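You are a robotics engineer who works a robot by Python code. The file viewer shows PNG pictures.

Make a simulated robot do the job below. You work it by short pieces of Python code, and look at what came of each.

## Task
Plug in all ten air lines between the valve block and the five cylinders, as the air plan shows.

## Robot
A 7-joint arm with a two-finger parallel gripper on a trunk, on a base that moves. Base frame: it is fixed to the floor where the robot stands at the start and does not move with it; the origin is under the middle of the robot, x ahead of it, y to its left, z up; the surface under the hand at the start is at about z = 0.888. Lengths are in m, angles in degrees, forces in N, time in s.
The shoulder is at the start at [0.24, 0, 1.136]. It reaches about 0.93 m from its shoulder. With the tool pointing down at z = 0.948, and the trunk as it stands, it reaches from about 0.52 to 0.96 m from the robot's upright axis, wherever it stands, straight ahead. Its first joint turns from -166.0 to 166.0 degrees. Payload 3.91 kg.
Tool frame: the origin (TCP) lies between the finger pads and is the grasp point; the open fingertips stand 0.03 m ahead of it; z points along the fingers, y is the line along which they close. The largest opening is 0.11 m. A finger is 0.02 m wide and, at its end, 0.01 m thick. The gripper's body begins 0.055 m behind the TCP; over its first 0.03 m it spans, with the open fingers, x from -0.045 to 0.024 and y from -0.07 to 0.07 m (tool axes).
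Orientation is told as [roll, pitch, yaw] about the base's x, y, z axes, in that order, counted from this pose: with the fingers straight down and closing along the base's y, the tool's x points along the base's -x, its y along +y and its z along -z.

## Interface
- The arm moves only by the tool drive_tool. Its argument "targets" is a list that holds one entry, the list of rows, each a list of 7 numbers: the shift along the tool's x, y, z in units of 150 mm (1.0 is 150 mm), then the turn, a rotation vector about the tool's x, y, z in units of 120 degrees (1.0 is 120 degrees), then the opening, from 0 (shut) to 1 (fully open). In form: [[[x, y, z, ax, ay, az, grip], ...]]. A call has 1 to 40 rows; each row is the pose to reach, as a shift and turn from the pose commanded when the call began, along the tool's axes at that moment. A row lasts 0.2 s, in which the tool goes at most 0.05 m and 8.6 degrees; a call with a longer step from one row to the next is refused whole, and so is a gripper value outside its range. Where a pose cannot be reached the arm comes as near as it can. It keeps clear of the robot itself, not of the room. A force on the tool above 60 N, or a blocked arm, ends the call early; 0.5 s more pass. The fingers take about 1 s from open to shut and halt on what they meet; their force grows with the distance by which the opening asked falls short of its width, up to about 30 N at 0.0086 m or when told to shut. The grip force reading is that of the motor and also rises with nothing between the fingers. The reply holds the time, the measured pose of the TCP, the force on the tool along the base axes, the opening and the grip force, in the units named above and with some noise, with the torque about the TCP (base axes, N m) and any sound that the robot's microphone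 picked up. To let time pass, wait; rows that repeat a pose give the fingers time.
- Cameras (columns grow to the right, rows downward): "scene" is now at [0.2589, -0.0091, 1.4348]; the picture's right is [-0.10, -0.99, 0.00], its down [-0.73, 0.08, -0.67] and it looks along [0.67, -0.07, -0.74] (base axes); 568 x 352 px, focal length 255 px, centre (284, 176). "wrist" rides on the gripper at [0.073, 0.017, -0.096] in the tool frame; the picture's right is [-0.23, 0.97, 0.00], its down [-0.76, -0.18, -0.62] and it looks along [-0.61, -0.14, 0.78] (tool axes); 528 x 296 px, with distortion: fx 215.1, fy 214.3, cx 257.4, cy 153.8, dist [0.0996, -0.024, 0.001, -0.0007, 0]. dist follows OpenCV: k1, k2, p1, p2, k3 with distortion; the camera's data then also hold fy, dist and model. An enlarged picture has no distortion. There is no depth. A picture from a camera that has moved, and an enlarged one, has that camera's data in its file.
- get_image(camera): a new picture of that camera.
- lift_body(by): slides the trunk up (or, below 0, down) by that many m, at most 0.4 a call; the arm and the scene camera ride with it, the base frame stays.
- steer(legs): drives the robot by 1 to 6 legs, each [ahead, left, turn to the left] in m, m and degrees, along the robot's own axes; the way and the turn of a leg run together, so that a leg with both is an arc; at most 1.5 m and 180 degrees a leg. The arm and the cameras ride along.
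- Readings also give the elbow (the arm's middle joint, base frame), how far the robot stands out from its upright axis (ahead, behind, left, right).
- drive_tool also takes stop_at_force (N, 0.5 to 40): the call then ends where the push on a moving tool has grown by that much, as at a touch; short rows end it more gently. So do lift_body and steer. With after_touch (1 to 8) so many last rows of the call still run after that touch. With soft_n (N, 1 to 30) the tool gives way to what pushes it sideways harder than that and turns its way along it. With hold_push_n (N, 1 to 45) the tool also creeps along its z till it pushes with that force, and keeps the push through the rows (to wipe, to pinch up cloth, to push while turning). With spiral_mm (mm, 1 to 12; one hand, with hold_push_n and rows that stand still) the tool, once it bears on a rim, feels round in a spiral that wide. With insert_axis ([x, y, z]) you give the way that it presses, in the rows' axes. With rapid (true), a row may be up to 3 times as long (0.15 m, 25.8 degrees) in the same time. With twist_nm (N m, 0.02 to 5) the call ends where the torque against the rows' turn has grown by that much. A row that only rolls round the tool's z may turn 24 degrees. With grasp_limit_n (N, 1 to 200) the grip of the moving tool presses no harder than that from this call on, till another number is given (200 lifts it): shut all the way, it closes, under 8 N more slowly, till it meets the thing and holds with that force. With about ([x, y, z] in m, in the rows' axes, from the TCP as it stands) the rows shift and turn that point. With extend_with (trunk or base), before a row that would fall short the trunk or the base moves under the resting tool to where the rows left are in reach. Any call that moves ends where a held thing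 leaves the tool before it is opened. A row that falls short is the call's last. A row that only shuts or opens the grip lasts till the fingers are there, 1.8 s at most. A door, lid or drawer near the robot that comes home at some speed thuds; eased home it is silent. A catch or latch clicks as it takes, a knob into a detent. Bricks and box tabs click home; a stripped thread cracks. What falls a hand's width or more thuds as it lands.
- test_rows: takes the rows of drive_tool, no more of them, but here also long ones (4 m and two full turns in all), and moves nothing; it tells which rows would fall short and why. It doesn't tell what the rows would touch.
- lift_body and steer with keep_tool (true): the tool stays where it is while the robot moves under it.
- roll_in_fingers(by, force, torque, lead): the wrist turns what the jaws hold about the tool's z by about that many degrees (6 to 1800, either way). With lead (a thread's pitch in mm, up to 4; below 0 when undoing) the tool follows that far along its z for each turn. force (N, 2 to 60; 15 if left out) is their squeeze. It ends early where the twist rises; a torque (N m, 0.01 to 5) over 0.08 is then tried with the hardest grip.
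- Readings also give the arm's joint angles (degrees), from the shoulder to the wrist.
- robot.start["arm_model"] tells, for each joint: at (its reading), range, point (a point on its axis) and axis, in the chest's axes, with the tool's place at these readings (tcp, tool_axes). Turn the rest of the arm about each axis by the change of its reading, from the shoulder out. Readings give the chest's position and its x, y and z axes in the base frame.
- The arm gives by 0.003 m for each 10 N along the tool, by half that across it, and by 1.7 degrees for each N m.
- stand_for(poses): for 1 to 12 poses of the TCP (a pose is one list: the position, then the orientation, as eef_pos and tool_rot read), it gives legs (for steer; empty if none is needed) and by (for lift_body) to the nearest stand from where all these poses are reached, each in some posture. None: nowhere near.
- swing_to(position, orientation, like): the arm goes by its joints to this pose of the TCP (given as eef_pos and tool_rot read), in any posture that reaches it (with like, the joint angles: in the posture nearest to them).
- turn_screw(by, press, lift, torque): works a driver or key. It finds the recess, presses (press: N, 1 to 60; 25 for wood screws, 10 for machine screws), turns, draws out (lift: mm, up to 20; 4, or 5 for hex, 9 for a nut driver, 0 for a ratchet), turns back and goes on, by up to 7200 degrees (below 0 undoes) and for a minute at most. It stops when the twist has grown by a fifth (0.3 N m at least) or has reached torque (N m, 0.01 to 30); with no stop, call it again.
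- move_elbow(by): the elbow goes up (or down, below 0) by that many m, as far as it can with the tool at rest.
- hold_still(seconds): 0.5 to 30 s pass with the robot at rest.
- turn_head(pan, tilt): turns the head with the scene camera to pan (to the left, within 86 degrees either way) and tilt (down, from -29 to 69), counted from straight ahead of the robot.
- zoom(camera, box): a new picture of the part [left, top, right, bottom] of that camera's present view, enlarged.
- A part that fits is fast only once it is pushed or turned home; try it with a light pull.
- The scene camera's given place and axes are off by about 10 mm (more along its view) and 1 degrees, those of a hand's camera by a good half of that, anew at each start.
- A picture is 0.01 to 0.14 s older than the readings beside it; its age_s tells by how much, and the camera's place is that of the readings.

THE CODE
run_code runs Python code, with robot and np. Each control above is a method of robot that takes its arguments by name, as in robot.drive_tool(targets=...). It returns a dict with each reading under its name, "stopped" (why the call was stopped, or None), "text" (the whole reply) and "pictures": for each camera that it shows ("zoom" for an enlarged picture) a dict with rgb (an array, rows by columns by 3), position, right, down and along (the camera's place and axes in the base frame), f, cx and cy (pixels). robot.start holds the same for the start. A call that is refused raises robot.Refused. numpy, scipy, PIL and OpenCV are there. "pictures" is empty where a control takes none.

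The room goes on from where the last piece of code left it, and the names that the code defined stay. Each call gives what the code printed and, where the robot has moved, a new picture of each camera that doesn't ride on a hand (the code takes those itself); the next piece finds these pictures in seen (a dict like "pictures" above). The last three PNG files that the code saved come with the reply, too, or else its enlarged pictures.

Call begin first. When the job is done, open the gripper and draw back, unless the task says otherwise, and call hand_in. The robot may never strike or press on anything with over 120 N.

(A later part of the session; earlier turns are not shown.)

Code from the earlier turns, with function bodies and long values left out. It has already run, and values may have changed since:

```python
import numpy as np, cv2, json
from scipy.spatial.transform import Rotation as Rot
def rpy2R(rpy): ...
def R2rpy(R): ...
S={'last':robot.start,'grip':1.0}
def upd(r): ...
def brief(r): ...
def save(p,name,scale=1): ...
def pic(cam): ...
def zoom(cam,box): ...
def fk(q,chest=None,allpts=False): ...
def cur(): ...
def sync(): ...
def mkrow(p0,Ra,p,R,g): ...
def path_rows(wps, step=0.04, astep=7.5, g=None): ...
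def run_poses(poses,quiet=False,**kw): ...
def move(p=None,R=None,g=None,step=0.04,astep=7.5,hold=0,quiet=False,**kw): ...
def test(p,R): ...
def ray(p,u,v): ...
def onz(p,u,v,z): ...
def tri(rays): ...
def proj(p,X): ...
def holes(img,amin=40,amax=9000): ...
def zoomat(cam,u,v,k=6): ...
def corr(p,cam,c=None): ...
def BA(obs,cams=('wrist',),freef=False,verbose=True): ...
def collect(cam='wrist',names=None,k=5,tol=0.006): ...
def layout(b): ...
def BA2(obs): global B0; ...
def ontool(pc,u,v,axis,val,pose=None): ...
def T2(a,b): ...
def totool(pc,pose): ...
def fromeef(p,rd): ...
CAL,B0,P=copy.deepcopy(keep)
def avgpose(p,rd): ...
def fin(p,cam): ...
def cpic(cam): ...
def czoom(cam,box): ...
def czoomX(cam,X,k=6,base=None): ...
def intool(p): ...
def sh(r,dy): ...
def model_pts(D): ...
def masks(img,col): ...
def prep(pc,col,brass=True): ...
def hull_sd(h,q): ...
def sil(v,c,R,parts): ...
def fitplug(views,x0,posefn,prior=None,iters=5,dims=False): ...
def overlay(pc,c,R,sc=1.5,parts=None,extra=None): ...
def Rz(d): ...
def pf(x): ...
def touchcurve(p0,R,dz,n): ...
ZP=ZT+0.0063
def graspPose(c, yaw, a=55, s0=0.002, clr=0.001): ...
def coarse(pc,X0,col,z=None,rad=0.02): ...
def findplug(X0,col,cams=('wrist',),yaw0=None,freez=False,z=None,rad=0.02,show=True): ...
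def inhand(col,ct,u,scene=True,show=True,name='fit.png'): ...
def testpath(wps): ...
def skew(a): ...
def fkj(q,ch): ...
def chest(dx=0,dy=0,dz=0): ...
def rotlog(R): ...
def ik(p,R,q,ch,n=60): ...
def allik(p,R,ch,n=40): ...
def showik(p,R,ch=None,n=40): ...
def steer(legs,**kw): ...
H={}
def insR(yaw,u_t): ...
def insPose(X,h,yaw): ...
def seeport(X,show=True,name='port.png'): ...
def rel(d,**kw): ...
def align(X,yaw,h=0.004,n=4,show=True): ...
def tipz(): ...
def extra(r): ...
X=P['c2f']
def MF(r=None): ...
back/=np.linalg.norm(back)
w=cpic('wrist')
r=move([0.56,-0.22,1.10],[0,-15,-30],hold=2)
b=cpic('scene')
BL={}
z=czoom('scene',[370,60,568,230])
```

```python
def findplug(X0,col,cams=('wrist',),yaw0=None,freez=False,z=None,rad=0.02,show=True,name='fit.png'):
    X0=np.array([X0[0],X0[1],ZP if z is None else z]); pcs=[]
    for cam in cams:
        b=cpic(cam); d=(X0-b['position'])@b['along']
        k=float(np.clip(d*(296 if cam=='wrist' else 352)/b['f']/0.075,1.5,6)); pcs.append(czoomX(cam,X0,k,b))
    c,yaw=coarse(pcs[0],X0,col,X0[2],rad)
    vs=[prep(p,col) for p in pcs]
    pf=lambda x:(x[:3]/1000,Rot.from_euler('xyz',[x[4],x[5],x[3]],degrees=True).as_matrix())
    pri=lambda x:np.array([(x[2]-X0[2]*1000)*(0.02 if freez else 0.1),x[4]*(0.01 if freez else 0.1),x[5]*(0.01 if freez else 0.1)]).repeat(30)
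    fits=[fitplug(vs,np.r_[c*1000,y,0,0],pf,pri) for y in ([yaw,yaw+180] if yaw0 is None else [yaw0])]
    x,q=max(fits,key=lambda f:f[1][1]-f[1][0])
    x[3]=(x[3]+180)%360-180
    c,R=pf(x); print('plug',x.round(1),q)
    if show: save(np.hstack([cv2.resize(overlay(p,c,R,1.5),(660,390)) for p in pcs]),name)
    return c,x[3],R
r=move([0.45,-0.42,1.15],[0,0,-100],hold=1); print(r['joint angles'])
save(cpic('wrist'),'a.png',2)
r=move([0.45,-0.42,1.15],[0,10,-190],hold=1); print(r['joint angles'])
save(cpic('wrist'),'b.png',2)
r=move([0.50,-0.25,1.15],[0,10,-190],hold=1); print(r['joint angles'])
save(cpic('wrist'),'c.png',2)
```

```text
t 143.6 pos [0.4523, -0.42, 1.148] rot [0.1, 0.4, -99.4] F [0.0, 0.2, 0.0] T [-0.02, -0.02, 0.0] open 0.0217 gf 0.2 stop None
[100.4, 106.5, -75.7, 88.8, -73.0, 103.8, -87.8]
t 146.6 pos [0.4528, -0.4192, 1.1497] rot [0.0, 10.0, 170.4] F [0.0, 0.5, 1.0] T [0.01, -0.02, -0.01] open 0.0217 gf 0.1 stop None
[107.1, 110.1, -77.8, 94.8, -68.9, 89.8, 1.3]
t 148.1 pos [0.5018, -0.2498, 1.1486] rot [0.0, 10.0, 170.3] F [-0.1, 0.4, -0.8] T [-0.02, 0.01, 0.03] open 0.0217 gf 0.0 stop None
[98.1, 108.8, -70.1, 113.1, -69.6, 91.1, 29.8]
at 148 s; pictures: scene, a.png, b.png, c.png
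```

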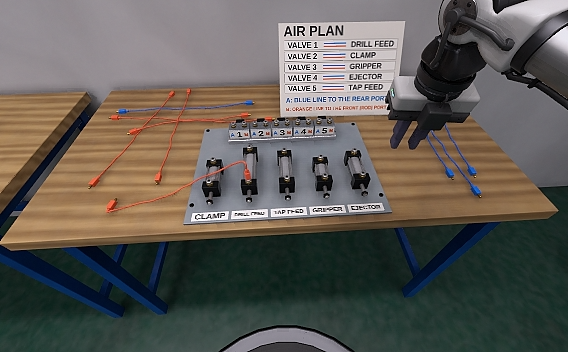

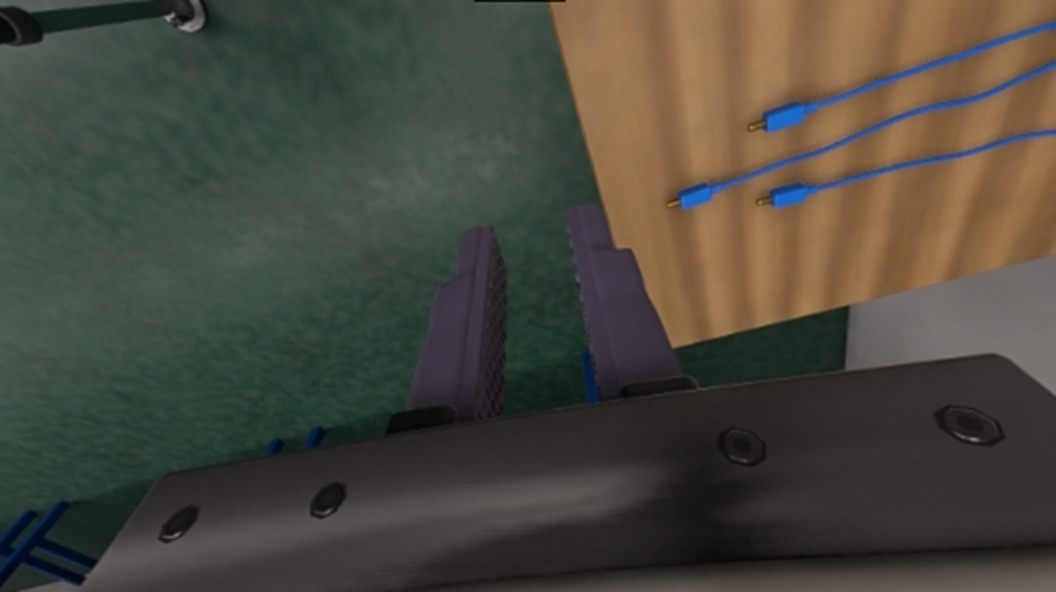

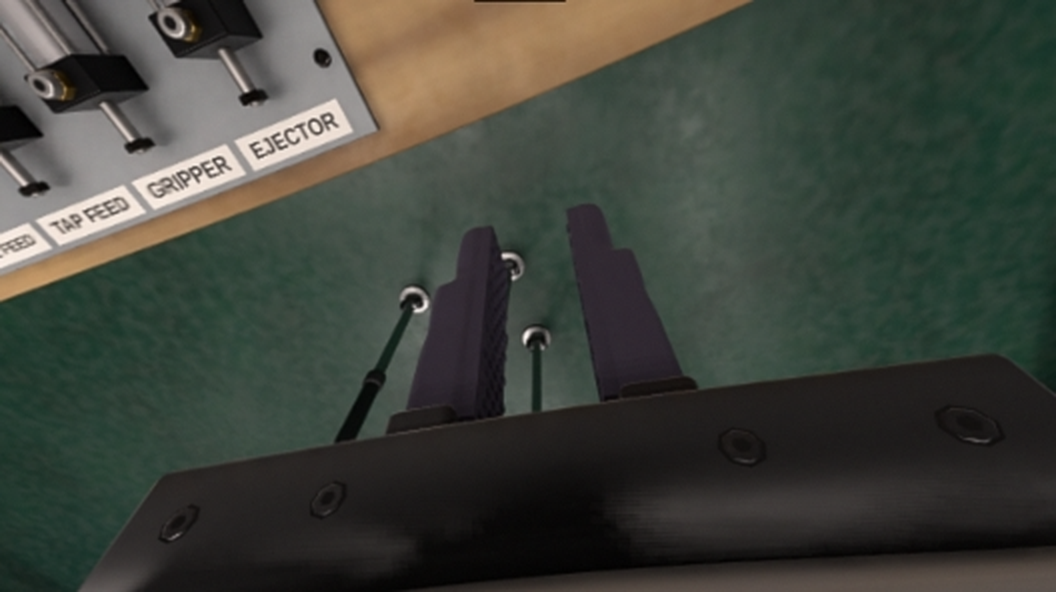

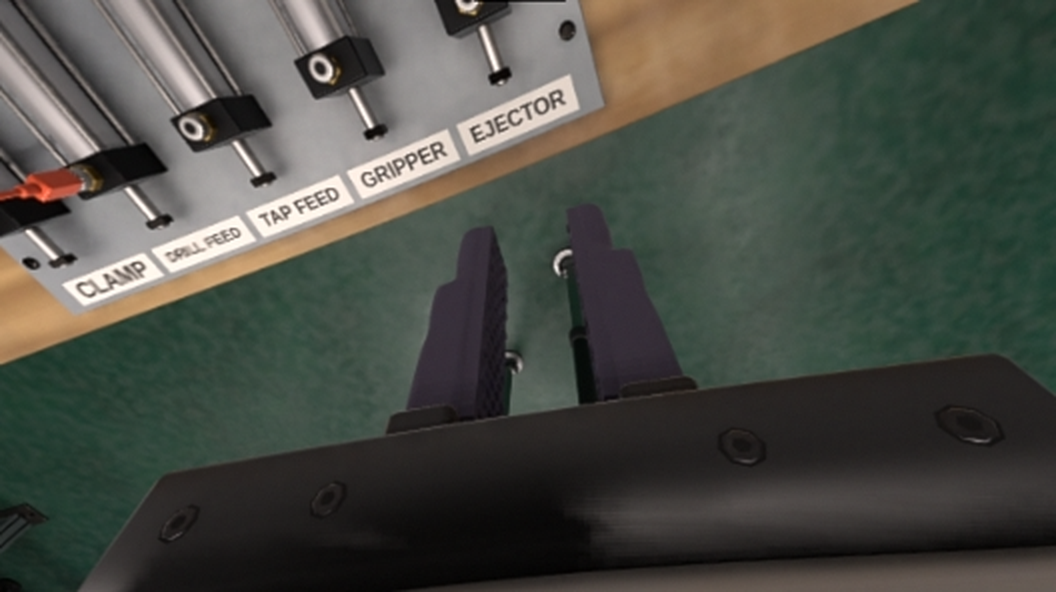

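```python
sync()
r=move([0.56,-0.10,1.15],[0,10,-95]); r=move([0.575,0.09,1.15],[0,20,-3]); print(r['joint angles'])
r=steer([[0,-0.68,0]])
c,yaw=BL['b1']; p,R,ct,u=graspPose(c,yaw)
print(testpath([(p+[0,0,0.05],R),(p,R)]))
```

```text
t 151.2 pos [0.5616, -0.1002, 1.1507] rot [-0.3, 9.9, -95.0] F [-0.7, 0.4, 0.2] T [0.02, -0.02, 0.0] open 0.0217 gf 0.1 stop None
t 154.3 pos [0.5733, 0.0898, 1.1509] rot [-0.1, 20.3, -3.0] F [-0.6, 0.4, 0.1] T [0.01, 0.01, 0.01] open 0.0217 gf 0.0 stop None
[39.3, 106.8, -77.1, 92.5, -53.5, 111.0, -114.6]
t 159.9 pos [0.5735, -0.6018, 1.1525] rot [0.0, 20.3, -3.8] F [-0.4, 0.3, 0.2] T [0.02, 0.0, -0.05] open 0.0217 gf 0.0 stop None
[-0.1022, -0.6851, -0.4] [0.0379, -0.6851, 1.1498]
every row is in reach
at 160 s; pictures: scene
```

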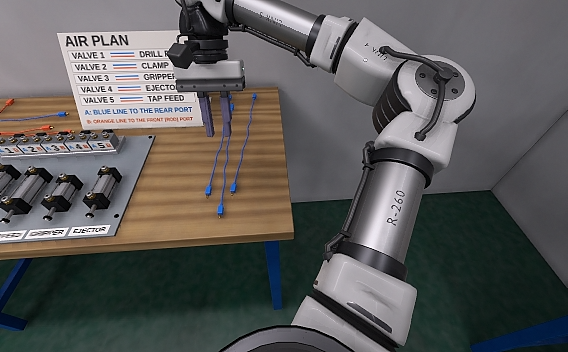

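```python
def hover(c,yaw,col,a=55,h=0.05,g=0.26,cams=('wrist',),z=None,freez=False,**kw):
    p,R,ct,u=graspPose(c,yaw,a); sync()
    r=move(p+[0,0,h],R,g=g,hold=3,**kw); print(r['joint angles'],r['elbow'])
    c,yaw,Rp=findplug(c,col,cams,yaw0=None,z=z,freez=freez)
    return c,yaw
def grab(c,yaw,col,a=55,lift=0.04,scene=True,zc=None):
    c=np.array([c[0],c[1],ZP if zc is None else zc])
    p,R,ct,u=graspPose(c,yaw,a); sync()
    r=move(p+[0,0,0.012],R,step=0.02,hold=2,quiet=True)
    if r['stopped'] or extra(r)[1:]: print(extra(r))
    sync(); r=move(p,R,step=0.003,stop_at_force=6,hold=2); print('  at',((cur()[0]-p)*1000).round(1))
    r=move(g=0.0,hold=3)
    if not 0.0105<r['opening']<0.0135: print('ODD OPENING'); return False
    r=rel([0,0,lift],step=0.015,hold=2)
    c_t,u_t,q=inhand(col,ct,u,scene=scene); H.update(c=c_t,u=u_t,col=col,ct=ct,ut=u)
    return True
c,yaw=hover(*BL['b1'],'b')
save(cpic('wrist'),'w.png',2)
```

```text
t 161.8 pos [0.5735, -0.5621, 0.9523] rot [0.0, 54.9, -2.6] F [0.6, -0.8, 0.5] T [-0.02, 0.01, 0.01] open 0.0287 gf 0.1 stop None
[23.8, 93.2, -106.7, 73.4, -39.6, 110.9, -127.4] [0.48, -0.801, 1.1569]
plug [ 554.6 -556.6  885.   179.    -0.1    0.1] (0.036, 0.93, 202)
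at 162 s; pictures: scene, fit.png, w.png
```

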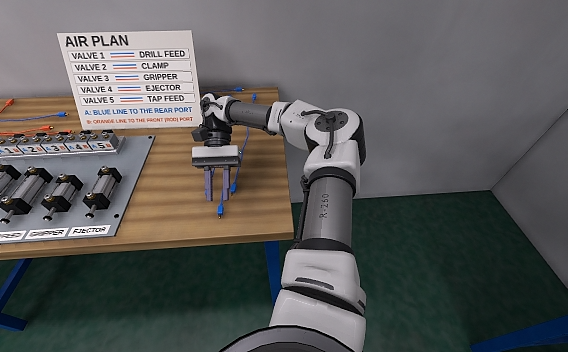

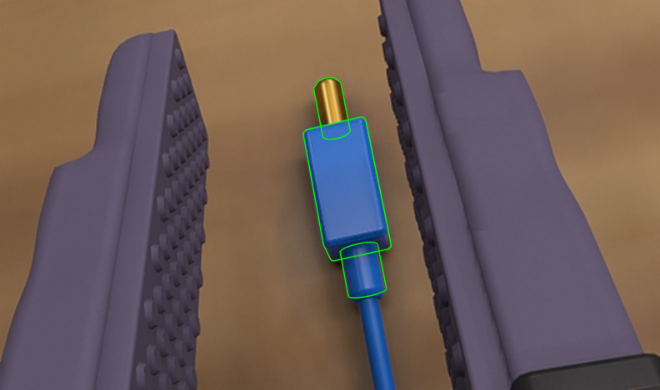

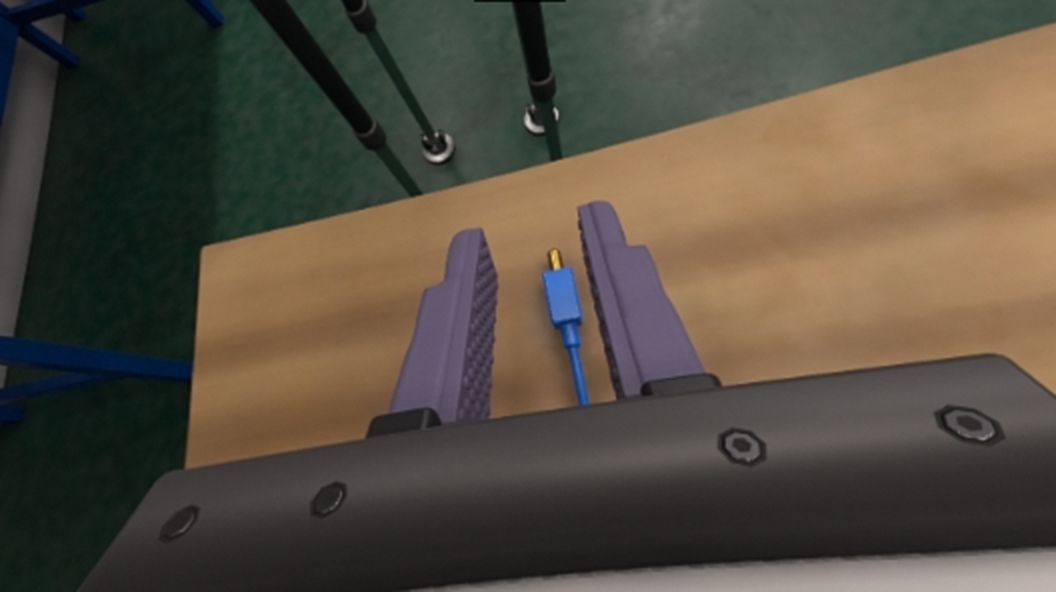

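```python
ok=grab(c,yaw,'b'); print(ok,H)
```

```text
t 164.3 pos [0.5725, -0.5562, 0.9056] rot [0.0, 54.9, -1.1] F [-0.5, -0.1, -0.4] T [0.0, 0.01, 0.01] open 0.0287 gf 0.0 stop None
  at [1.  0.7 0. ]
t 165.9 pos [0.5725, -0.5563, 0.9057] rot [0.0, 54.9, -1.1] F [0.3, 0.1, 0.0] T [0.0, 0.0, -0.02] open 0.0118 gf 30.1 stop None
t 167.4 pos [0.5708, -0.5555, 0.9453] rot [0.1, 54.9, -1.1] F [0.0, -0.1, 1.5] T [0.02, -0.01, 0.02] open 0.0118 gf 30.2 stop None
inhand d [ 1.   0.7 -0.1 -1.5  1.6 -1.2] (0.121, 0.71, 158)
True {'c': array([-0.0057992 ,  0.00067445,  0.02525318]), 'u': array([ 0.5964684 , -0.02039829,  0.80237732]), 'col': 'b', 'ct': array([-0.00680565,  0.        ,  0.02532174]), 'ut': array([0.57357644, 0.        , 0.81915204])}
at 167 s; pictures: scene, fit.png
```

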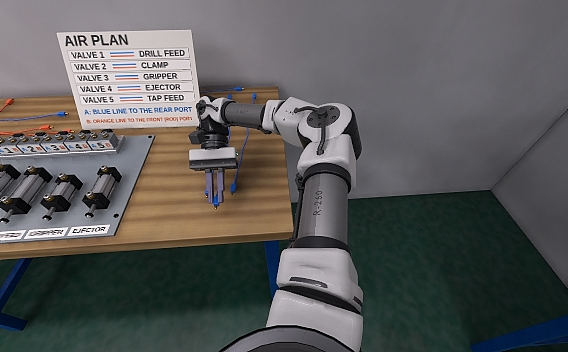

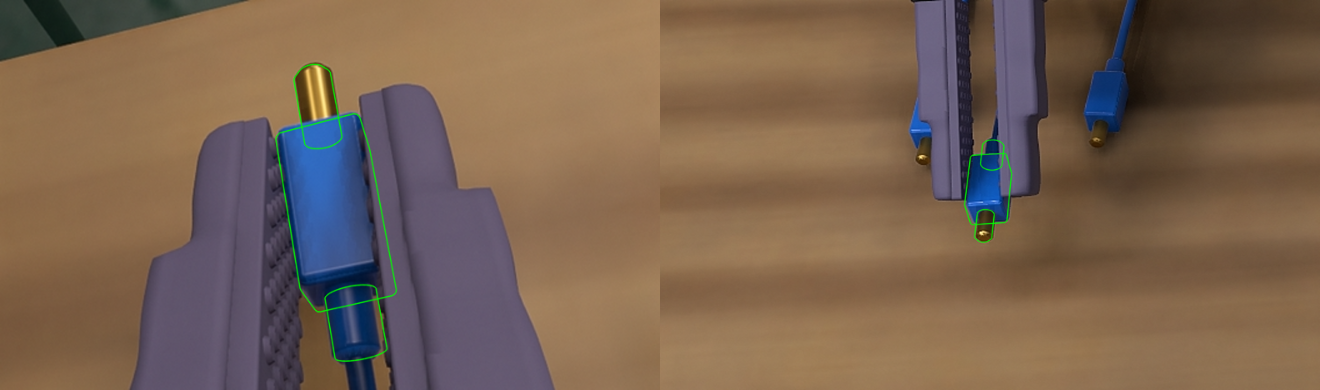

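```python
def masks(img,col):
    f=cv2.GaussianBlur(img.astype(np.float32),(0,0),0.7)+1; R,G,B=f[...,0],f[...,1],f[...,2]
    if col=='o': m=((R-G)/R>0.42)&(R>45)&(B<R*0.6)
    else: m=(B>R*1.55)&(B>35)&(G>R*1.08)&(B>G*1.2)
    br=(B/R<0.40)&((R-G)/R<0.36)&(R>35)&(R>=G*0.95)
    fg=(B>G*1.08)&(R>G*1.0)&(R<B*1.08)&(B<190)
    return m,br,fg
c_t,u_t,q=inhand('b',H['ct'],H['ut']); H.update(c=c_t,u=u_t)
path=[([0.62,-0.556,1.06],[0,20,0]),([0.68,-0.556,1.18],[0,-30,0]),([0.68,-0.556,1.30],[0,-60,0]),([0.66,-0.556,1.42],[0,-80,0])]
print(testpath(path))
def follow(path,step=0.018,astep=5,hold=3,g=None,**kw):
    g=S['grip'] if g is None else g
    poses=path_rows([(p,R if np.array(R).shape==(3,3) else rpy2R(R),g) for p,R in path],step,astep); poses+=[poses[-1]]*hold
    r=run_poses(poses,**kw); brief(r); print(r['joint angles'],r['elbow'],extra(r)[1:]); return r
sync(); r=follow(path,hold=6)
save(cpic('wrist'),'w.png',2)
```

```text
inhand d [ 1.5  0.6 -0.7 -1.  -0.9 -1.6] (0.129, 0.78, 158)
every row is in reach
t 174.9 pos [0.6615, -0.5552, 1.4218] rot [-0.4, -79.9, 0.5] F [0.3, 0.3, 0.6] T [-0.02, 0.03, -0.05] open 0.0118 gf 30.0 stop None
[40.0, 111.6, -53.6, 111.1, -132.8, 89.3, -113.0] [0.4063, -0.8796, 1.2992] []
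at 175 s; pictures: scene, fit.png, w.png
```

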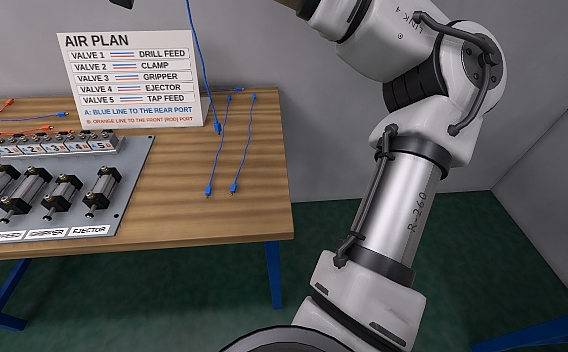

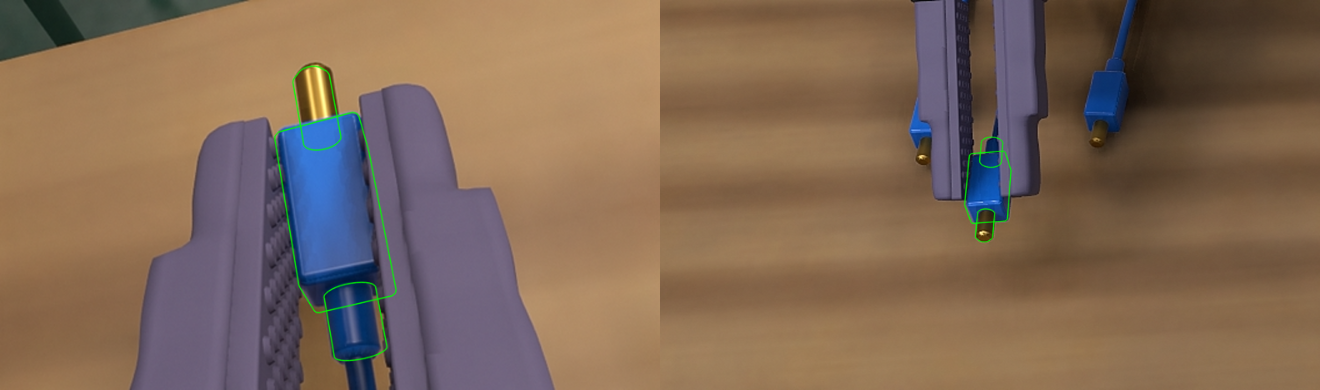

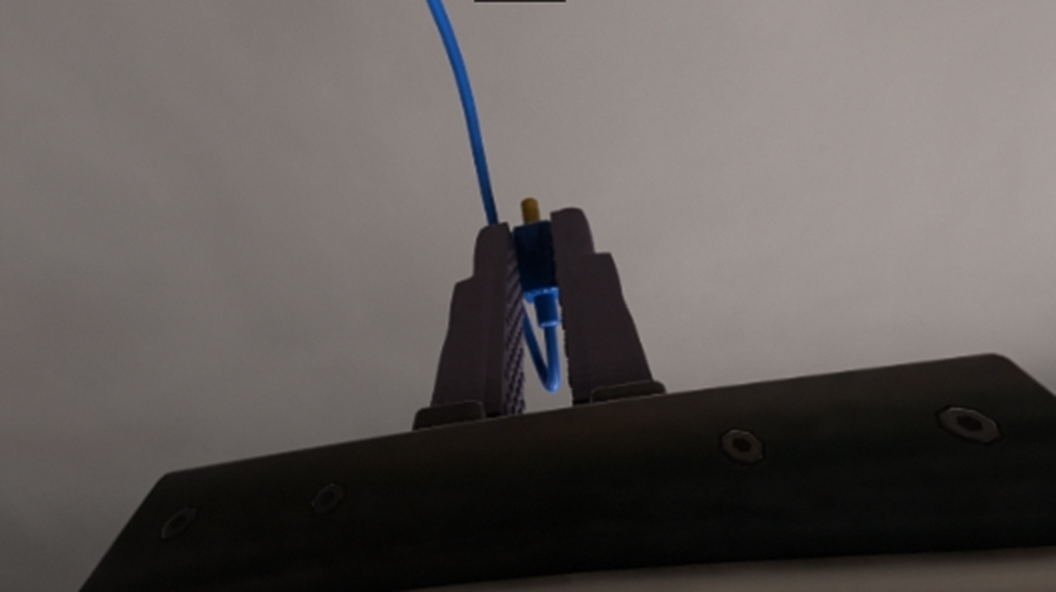

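```python
def inhand(col,ct,u,scene=True,show=True,name='fit.png'):
    b=cpic('wrist'); p_,R_=cur()
    X=p_+R_@(ct+0.004*u); zt=intool(czoomX('wrist',X,3.5,b)); vw=prep(zt,col); vs=[vw]
    ey=np.array([0,1.,0]); u0=np.array([u[0],0,u[2]]);u0/=np.linalg.norm(u0); Rb=np.c_[u0,ey,np.cross(u0,ey)]
    los=ct-zt['position']; los/=np.linalg.norm(los); e1=np.cross(los,ey); e1/=np.linalg.norm(e1); e2=np.cross(e1,los)
    def pf(x,dy=0): return ct+(x[0]*los+x[1]*e1+x[2]*e2+dy*ey)/1000,Rb@Rot.from_euler('xyz',x[3:6],degrees=True).as_matrix()
    def wfit(x0,d,pit):
        return fitplug([vw],x0,pf,lambda x:np.array([(x[0]-d)*0.5,x[3]*0.1,(x[4]-pit)*0.03,x[5]*0.05]).repeat(10),iters=5)
    x,q=wfit(np.zeros(6),0,0); q2=None; dy=0
    if scene:
        v2=prep(totool(czoomX('scene',X,6),(p_,R_)),col); vs.append(v2)
        y,q2=fitplug([v2],np.zeros(3),lambda y:pf(np.r_[y[0],x[1:4],x[4]+y[2],x[5]],y[1]),lambda y:np.array([y[0]*0.02,y[1]*0.02,y[2]*0.02]).repeat(10),iters=5)
        if q2[1]>0.7 and q2[2]>20:
            x,q=wfit(np.r_[y[0]*0.7,x[1:]],y[0]*0.7,(x[4]+y[2])*0.7); dy=y[1]
        print('  scene says',y.round(1),q2)
    c,R=pf(x); print('inhand d',((c-ct)*1000).round(1),'ang',x[3:].round(1),q)
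    if show: save(np.hstack([cv2.resize(overlay(v['pc'],c+ey*dy/1000*i,R,1.5),(660,390)) for i,v in enumerate(vs)]),name)
    return c,R[:,0],q
r=upd(robot.hold_still(seconds=2))
b=cpic('scene'); m=masks(b['rgb'],'b')[0]
o_,d_=ray(b,219,131)
for xx in (0.70,0.72,0.74,0.76): print(o_+d_*(xx-o_[0])/d_[0])
c_t,u_t,q=inhand('b',np.array([-0.0058,0.0,0.0252]),H['ut'],scene=False); H.update(c=c_t,u=u_t)
```

```text
[ 0.7        -0.57097336  1.02964677]
[ 0.72       -0.56657339  1.01429261]
[ 0.74       -0.56217343  0.99893845]
[ 0.76       -0.55777346  0.98358429]
inhand d [0.1 0.6 0.2] ang [-0.   0.4 -0.4] (0.035, 0.84, 98)
at 178 s; pictures: scene, fit.png
```

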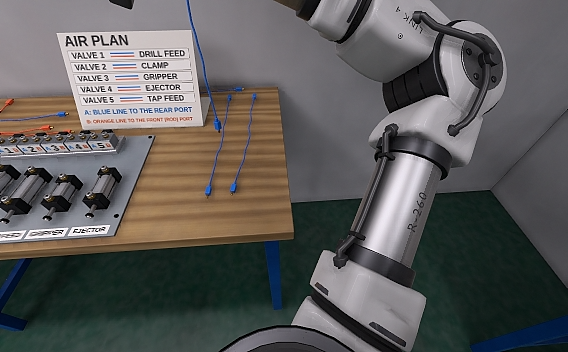

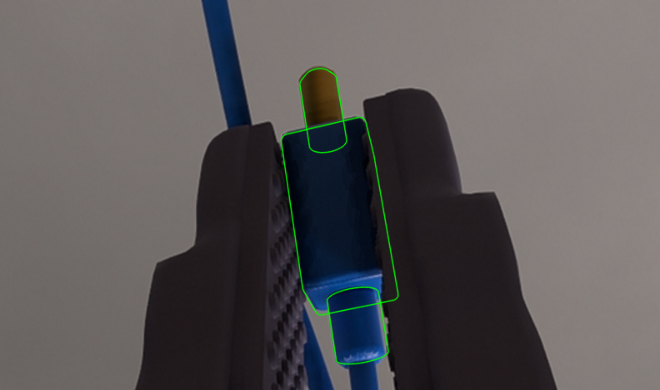

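```python
def goto(x,y,hd=0,**kw):
    bx,by,bh=S['last']['robot x, y, heading']; h=np.radians(bh); d=np.array([x-bx,y-by]); dh=np.radians(hd-bh); h=h+dh/2
    return steer([[float(d[0]*np.cos(h)+d[1]*np.sin(h)),float(-d[0]*np.sin(h)+d[1]*np.cos(h)),float(hd-bh)]],**kw)
r=goto(-0.10,0.0)
path=[([0.71,0.49,1.38],[0,-75,10]),([0.72,0.49,1.27],[0,-62,10])]
print(testpath(path+[([0.76,0.33,1.16],[0,-48,15]),([0.81,0.10,1.05],[0,-35,20])]))
r=follow(path[:1],hold=8); r=follow(path[1:],step=0.012)
z=czoom('scene',[40,60,300,230]); save(z,'a.png',2)
```

```text
t 183.7 pos [0.6584, 0.1459, 1.4215] rot [-0.4, -79.9, 1.6] F [0.6, 0.2, 0.5] T [0.03, 0.01, 0.0] open 0.0118 gf 29.9 stop None
[-0.1045, 0.003, 0.8] [0.0375, 0.0054, 1.149]
every row is in reach
t 189.5 pos [0.7101, 0.4911, 1.3816] rot [0.7, -75.3, 9.8] F [-0.1, 0.7, -0.4] T [0.01, 0.03, -0.03] open 0.0118 gf 30.1 stop None
[-15.0, 113.2, -78.2, 62.7, -143.9, 80.1, -114.1] [0.4453, 0.125, 1.2975] []
t 192.2 pos [0.7198, 0.4906, 1.2702] rot [-0.4, -62.1, 10.2] F [-0.3, 0.6, -0.3] T [0.0, 0.01, 0.01] open 0.0118 gf 29.9 stop None
[-14.0, 106.0, -78.6, 64.6, -138.0, 83.3, -113.4] [0.4614, 0.1286, 1.2557] []
at 192 s; pictures: scene, a.png
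```

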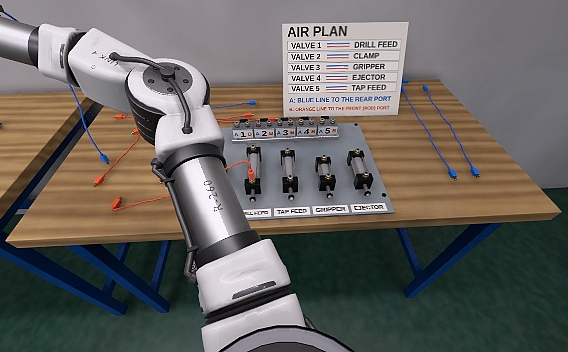

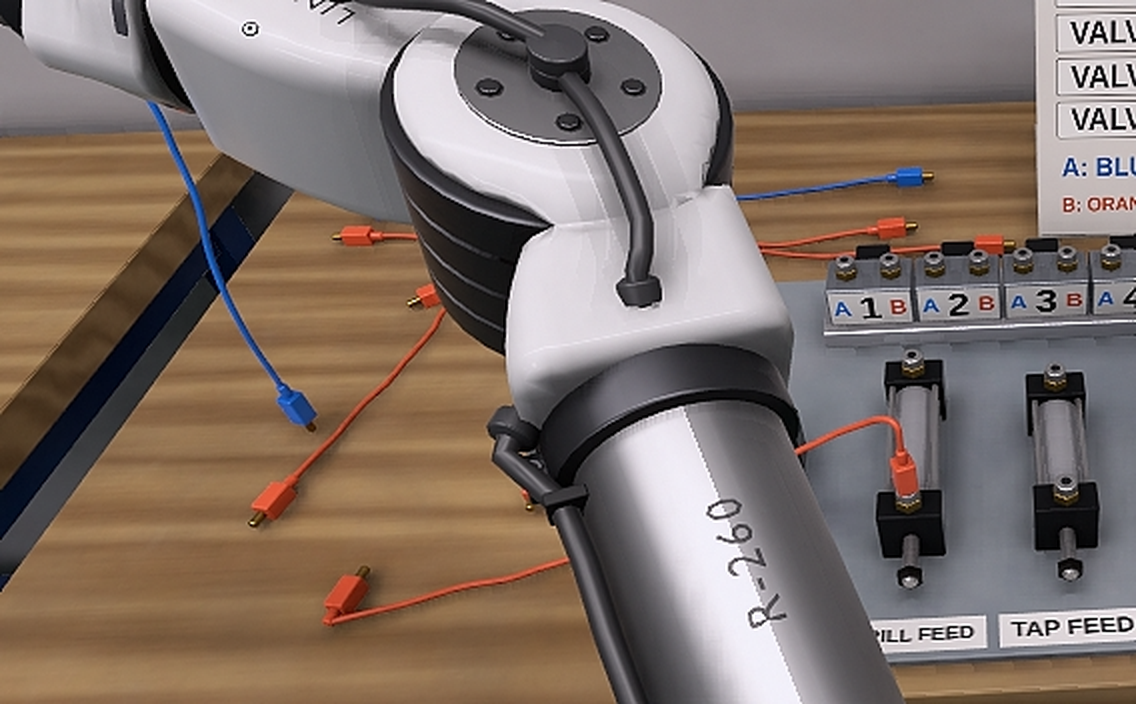

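```python
def approach(X,yaw,h=0.03):
    p,R=insPose(X,h,yaw); sync(); r=move(p,R,step=0.015,astep=4,hold=3); print(r['joint angles'],r['elbow']); return r
r=follow([([0.73,0.47,1.31],[0,-65,10]),([0.73,0.42,1.30],[0,-65,10])],step=0.012,hold=6)
r=follow([([0.74,0.41,1.25],[0,-60,10]),([0.76,0.30,1.17],[0,-48,15]),([0.80,0.16,1.08],[0,-35,20])],step=0.015)
r=approach(P['1A'],20)
o=seeport(P['1A'])
z=czoom('scene',[40,60,300,230]); save(z,'a.png',2)
```

```text
t 195.8 pos [0.7321, 0.4214, 1.3] rot [-0.3, -65.0, 10.3] F [-0.2, 0.0, 0.5] T [-0.04, 0.01, 0.01] open 0.0118 gf 30.1 stop None
[-2.3, 107.5, -74.9, 76.1, -136.9, 83.7, -113.7] [0.4749, 0.0546, 1.2678] []
t 201.9 pos [0.8001, 0.1595, 1.0805] rot [0.2, -35.0, 19.6] F [0.0, -0.1, -0.7] T [0.01, 0.05, -0.01] open 0.0118 gf 29.3 stop None
[30.6, 89.4, -73.0, 85.9, -111.8, 78.1, -145.1] [0.4652, -0.1445, 1.1434] []
t 203.8 pos [0.8183, 0.0981, 1.0229] rot [-0.1, -35.3, 20.3] F [0.1, -0.3, -0.5] T [-0.01, 0.01, 0.01] open 0.0118 gf 30.1 stop None
[37.2, 84.3, -76.1, 86.3, -113.3, 72.1, -151.5] [0.4453, -0.1824, 1.1104]
tip-port (along,lat,up) mm [ 1.2  0.4 29.6] elev 39
seen-port (along,lat) mm 0.4 -0.6 axes [12.5 18.7]
at 204 s; pictures: scene, port.png, a.png
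```

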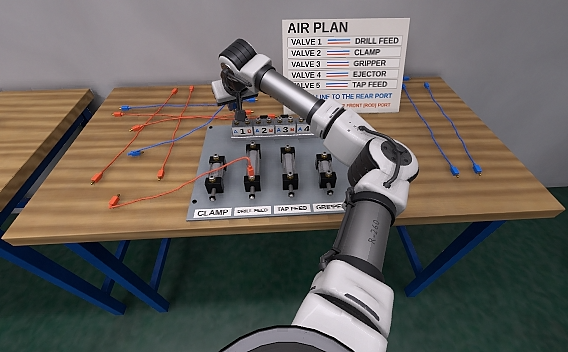

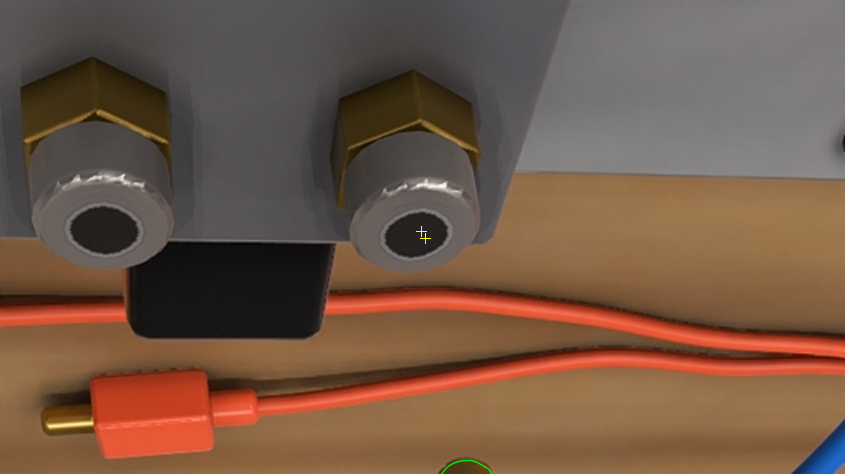

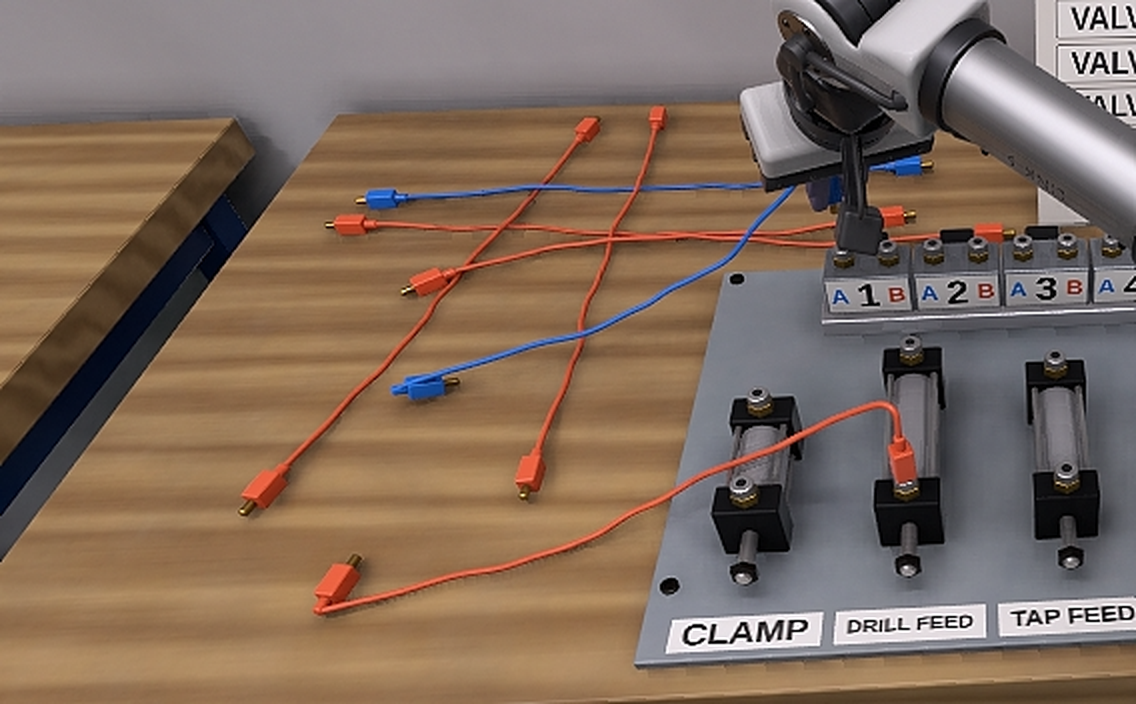

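```python
sync(); r=follow([([0.84,0.09,1.08],[0,-35,20]),([0.87,0.02,1.11],[0,-35,20])],step=0.01)
z=czoom('scene',[100,110,220,190]); save(z,'a.png',2)
```

```text
t 207.7 pos [0.8697, 0.0189, 1.108] rot [0.3, -34.8, 20.0] F [-0.2, -0.1, 0.4] T [0.01, 0.02, 0.0] open 0.0118 gf 30.1 stop None
[35.0, 92.1, -69.4, 66.6, -102.9, 75.5, -169.0] [0.4539, -0.1713, 1.1612] []
at 208 s; pictures: scene, a.png
```

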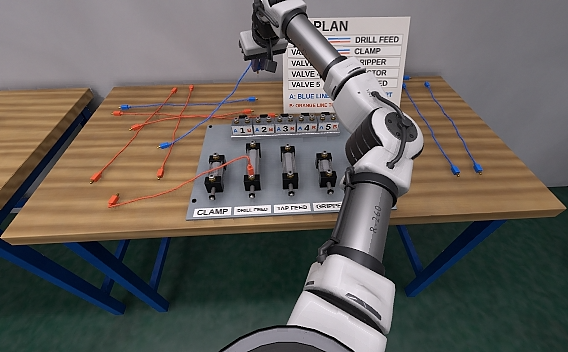

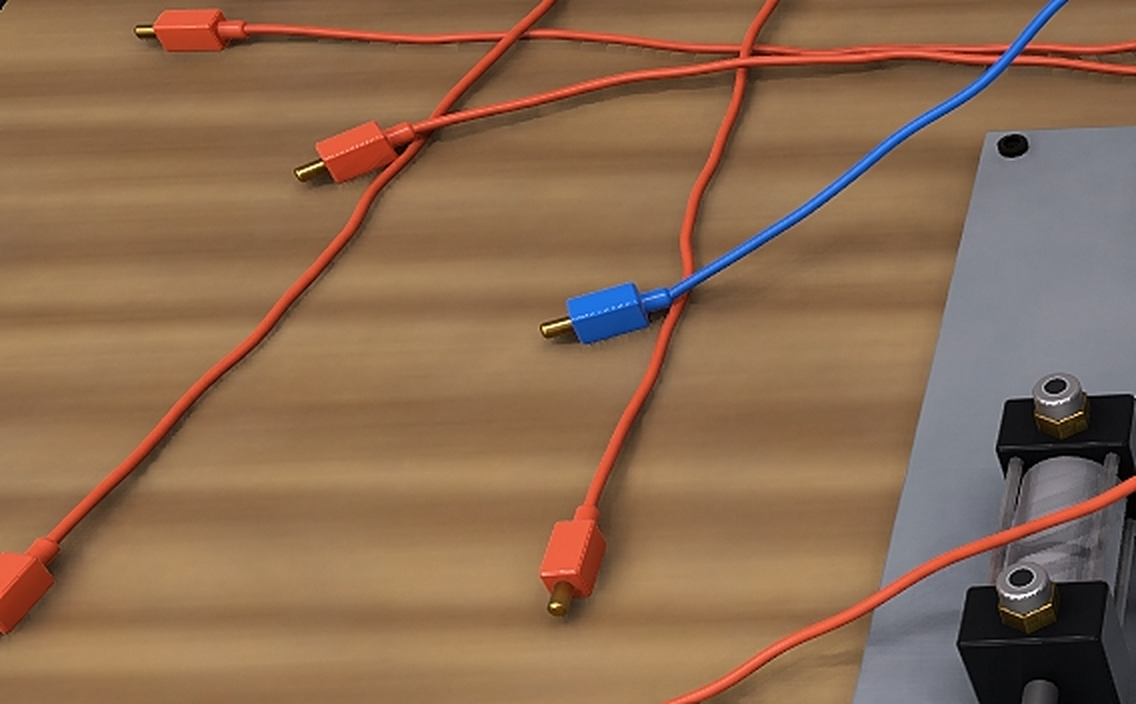

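```python
DONE=['c2f']
def push(X,fmax=19,verbose=False):
    snap=False; log=[]
    for i in range(26):
        F=MF(); lat=np.zeros(3)
        if i>0 and np.hypot(*F[:2])>1.5: lat=np.clip(np.r_[F[:2],0]*0.00012,-0.0005,0.0005)
        r=rel(lat+[0,0,-0.002],hold=2,quiet=True); d=(tipz()-X)[2]*1000; F=MF()
        ex=[e for e in extra(r) if not e.startswith('mean')]
        log.append((round(d,1),round(F[2],1)))
        if verbose or ex: print('  ',round(d,1),F,ex)
        if any('snap' in e for e in ex): snap=True
        if r['stopped']: break
        if F[2]>7 and d>-2.5: print('ON RIM?'); break
        if F[2]>(fmax if snap else 24): break
    print('push',[(float(a),float(b)) for a,b in log],'snap',snap,'F',MF(),'tip',((tipz()-X)*1000).round(1))
    return snap
def pulltest(X):
    d0=(tipz()-X)[2]; ok=False
    for i in range(14):
        f=MF()[2]; r=rel([0,0,0.003 if f>8 else 0.001],hold=2,quiet=True)
        if MF()[2]<-2.5: ok=True; break
        if (tipz()-X)[2]>d0+0.003: break
    print('pull',ok,MF(),'moved',round(((tipz()-X)[2]-d0)*1000,1),[e for e in extra(r) if not e.startswith('mean')])
    if ok: rel([0,0,-0.0012],hold=1,quiet=True)
    return ok
def release(up=0.05,g=0.2):
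    r=move(g=g,hold=2,quiet=True)
    sync(); back=-S['R'][:,2].copy(); back[2]=0; back/=np.linalg.norm(back)
    r=rel(back*0.025+[0,0,0.02],step=0.006,stop_at_force=5,quiet=True)
    if r['stopped']: print(r['stopped']); return r
    r=rel(back*0.02+[0,0,up],step=0.008,stop_at_force=5,hold=1)
    return r
def insert(name,yaw):
    X=P[name]; sync(); o=seeport(X,show=False)
    p,R=insPose(X+(o['l']*(o['d']@o['l']) if o else 0),0.005,yaw); r=move(p,R,step=0.006,stop_at_force=4,hold=2,quiet=True)
    if r['stopped']: print('stopped on the way',r['stopped'],r['force']); return False
    if not align(X,yaw): print('not aligned'); return False
    if not push(X): return False
    seeport(X)
    if not pulltest(X): return False
    DONE.append(name); return True
sync(); r=follow([([0.82,0.09,1.07],[0,-35,20])],step=0.012)
r=approach(P['1A'],20)
ok=insert('1A',20)
if ok: release(); save(cpic('wrist'),'w.png',2)
```

```text
t 210.0 pos [0.8216, 0.0894, 1.0714] rot [0.1, -35.2, 19.8] F [0.9, -1.5, -0.4] T [0.03, -0.01, -0.03] open 0.0118 gf 30.1 stop None
[36.4, 87.3, -72.4, 83.8, -110.3, 75.6, -153.5] [0.4512, -0.1798, 1.1361] []
t 211.5 pos [0.8167, 0.098, 1.0237] rot [0.6, -35.4, 19.5] F [-0.2, 0.6, -0.1] T [-0.01, 0.0, 0.03] open 0.0118 gf 29.9 stop None
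[37.3, 83.7, -75.9, 86.5, -113.6, 72.1, -151.0] [0.4447, -0.1818, 1.1094]
tip-port (along,lat,up) mm [-0.3  1.  30.5] elev 39
seen-port (along,lat) mm -0.3 -0.5 axes [12.3 18.4]
tip-port (along,lat,up) mm [ 0.6 -0.1  5.3] elev 32
seen-port (along,lat) mm 1.0 -0.1 axes [10.5 19.4]
  err mm [-0.   0.1 -1.3] ang 0.36
   -10.6 [2.32 0.06 9.61] ['heard: snap']
push [(2.4, 0.1), (2.0, -0.2), (-0.8, -0.0), (-1.3, 1.7), (-2.6, 3.7), (-4.2, 4.5), (-4.4, 6.5), (-5.7, 8.2), (-6.9, 10.7), (-10.6, 9.6), (-10.9, 10.4), (-11.0, 13.8), (-11.0, 16.8), (-11.0, 18.2), (-11.0, 21.5)] snap True F [-0.27 -0.35 21.49] tip [ -0.6  -1.2 -11. ]
tip-port (along,lat,up) mm [ -0.9  -0.9 -11. ] elev 25
hole not seen
pull True [-3.05  0.26 -3.37] moved -0.5 []
t 235.3 pos [0.7763, 0.0809, 1.0536] rot [0.5, -35.2, 20.0] F [-0.2, -1.1, -0.9] T [0.04, -0.01, 0.06] open 0.022 gf 0.2 stop None
at 235 s; pictures: scene, port.png, w.png
```

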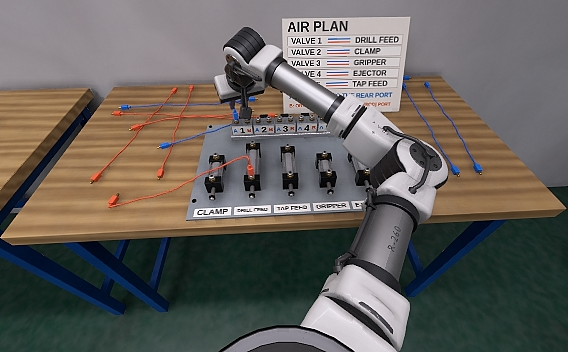

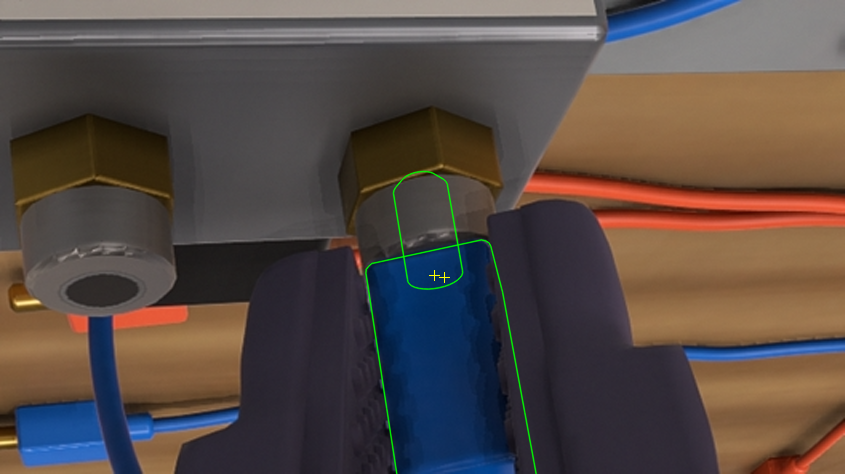

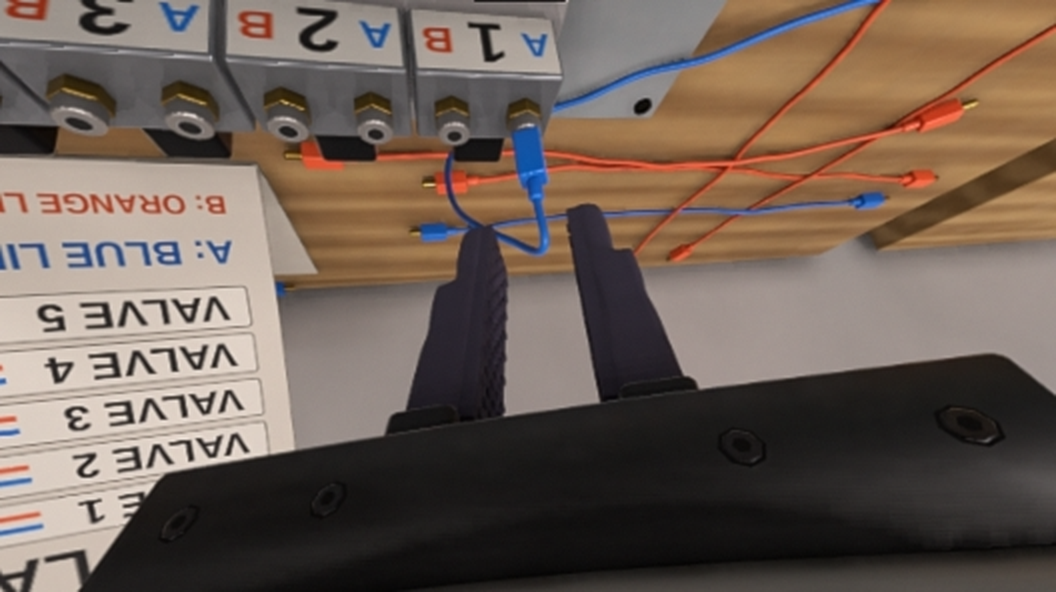

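```python
def vgrasp(c,yaw,flip=False,clr=0.0012):
    R=rpy2R([0,0,yaw-180+(180 if flip else 0)]); return np.array([c[0],c[1],c[2]-0.0063+clr+0.030]),R
sync(); r=follow([([0.76,0.20,1.10],[0,-15,-20]),([0.80,0.35,1.0],[0,0,-75])],step=0.03,astep=7,g=0.26)
c,yaw,_=findplug([0.80,0.355],'b',('wrist',),rad=0.03)
save(cpic('wrist'),'w.png',2)
```

```text
NOTE: None ['out of reach, approached as far as the arm can: row 15 (row 15: the arm is stretched; short by 0.02 m and 6.0 degrees)', "joints allow a turn about the tool's z of: [260.0, -90.0]"]
t 238.9 pos [0.7897, 0.3182, 1.0209] rot [1.4, -3.3, -62.9] F [0.6, 0.7, 0.3] T [-0.01, -0.02, -0.04] open 0.029 gf 0.1 stop None
[-19.5, 95.9, -80.1, 12.8, -101.7, 96.9, -84.8] [0.4613, 0.1585, 1.1815] []
plug [804.5 338.6 885.1 110.7  -0.5   0.1] (0.052, 0.98, 204)
at 239 s; pictures: scene, fit.png, w.png
```

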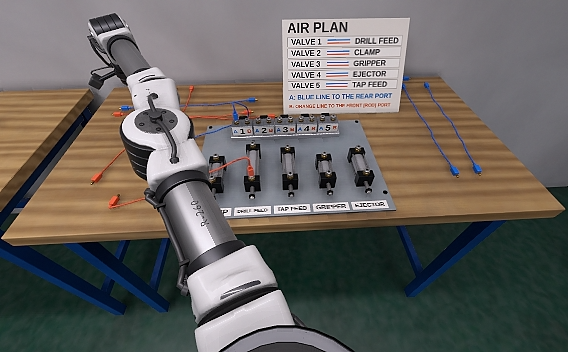

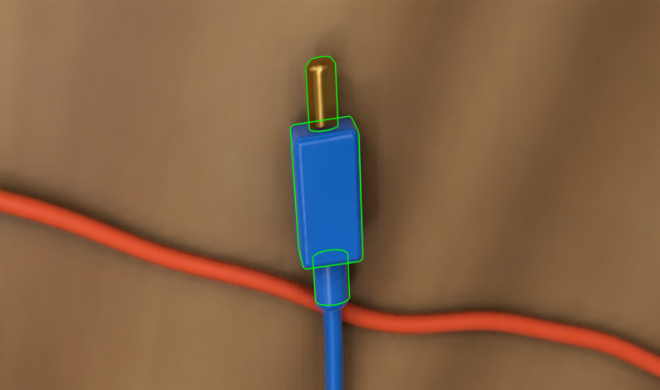

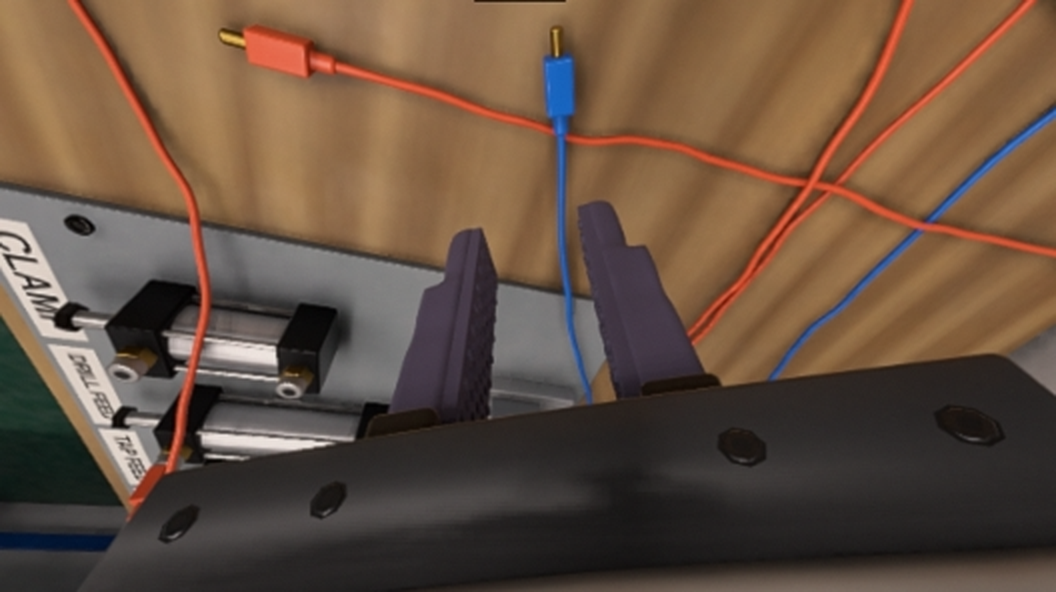

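```python
r=goto(0.0,0.10,keep_tool=True); print(r['joint angles'],r['elbow'])
def reorient(c,yaw,col,c2,yaw2,flip=False,lift=0.012,g=0.24,turn=None):
    p,R=vgrasp(c,yaw,flip); sync(); r=move(p+[0,0,0.035],R,g=g,step=0.025,hold=3)
    if 'out of reach' in r['text']: return None
    c,y_,_=findplug(c,col,('wrist',),yaw0=yaw,name='fit0.png'); c[2]=ZP
    p,R=vgrasp(c,y_,flip); sync(); r=move(p+[0,0,0.012],R,step=0.02,hold=2,quiet=True)
    sync(); r=move(p,R,step=0.003,stop_at_force=6,hold=2)
    r=move(g=0,hold=3)
    if not 0.0105<r['opening']<0.0135: print('ODD OPENING'); return None
    return y_
def setdown(y_,c2,yaw2,flip=False,lift=0.012,via=(),g=0.24,turn=None):
    p2,R2=vgrasp([c2[0],c2[1],ZP],yaw2,flip); p0=S['p'].copy(); R1=S['R'].copy()
    turn=((yaw2-y_+180)%360-180) if turn is None else turn
    pts=[p0+[0,0,lift]]+[np.array(v,float) for v in via]+[p2+[0,0,lift]]
    path=[(pts[0],R1)]
    n=len(pts)-1
    for i in range(n):
        for t in (0.5,1.0): path.append((pts[i]*(1-t)+pts[i+1]*t,Rz(turn*(i+t)/n)@R1))
    r=follow(path,step=0.012,astep=7,hold=2)
    if r['stopped'] or 'out of reach' in r['text']: return False
    sync(); r=move(p2,R2,step=0.003,stop_at_force=5,hold=1)
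    r=move(g=g,hold=2,quiet=True); r=rel([0,0,0.05],step=0.015); return True
y_=reorient(c,yaw,'b',None,None)
if y_ is not None: setdown(y_,[0.80,0.375],5)
save(cpic('wrist'),'w.png',2)
```

```text
t 242.3 pos [0.7906, 0.3169, 1.0226] rot [1.5, -3.4, -63.1] F [0.3, 0.0, 0.8] T [0.03, -0.01, 0.01] open 0.029 gf 0.1 stop None
[0.0028, 0.0972, -0.1] [0.1432, 0.0976, 1.1342]
[16.9, 89.8, -76.1, 81.7, -96.0, 104.6, -53.6] [0.5965, 0.0265, 1.1401]
t 243.8 pos [0.8036, 0.3376, 0.9428] rot [-0.1, -0.2, -69.5] F [-0.6, 0.3, 0.2] T [-0.02, 0.01, 0.03] open 0.0267 gf 0.0 stop None
plug [804.5 337.5 885.2 110.4   0.2   0. ] (0.035, 0.97, 198)
t 246.4 pos [0.8037, 0.3383, 0.9109] rot [0.4, 0.5, -69.6] F [0.4, 0.4, 0.5] T [-0.02, 0.01, 0.01] open 0.0267 gf 0.1 stop None
t 248.4 pos [0.8037, 0.3384, 0.9109] rot [0.4, 0.5, -69.6] F [-0.4, 0.6, 0.5] T [0.03, -0.02, -0.01] open 0.0118 gf 30.1 stop None
t 252.3 pos [0.8004, 0.3748, 0.9241] rot [-0.4, 0.0, -175.1] F [-0.5, -0.4, -0.5] T [-0.01, 0.04, -0.04] open 0.0118 gf 29.9 stop None
[9.2, 82.8, -80.8, 72.5, -99.6, 96.3, 57.0] [0.602, 0.0751, 1.0948] []
t 253.7 pos [0.8, 0.3759, 0.9114] rot [-0.4, 0.1, -175.0] F [-0.4, -0.1, 3.9] T [0.0, -0.01, -0.01] open 0.0118 gf 30.1 stop None
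t 256.2 pos [0.7992, 0.376, 0.9595] rot [-0.4, 0.1, -175.0] F [-0.3, -1.1, 0.3] T [-0.03, -0.01, -0.01] open 0.0271 gf 0.0 stop None
at 256 s; pictures: scene, fit0.png, w.png
```

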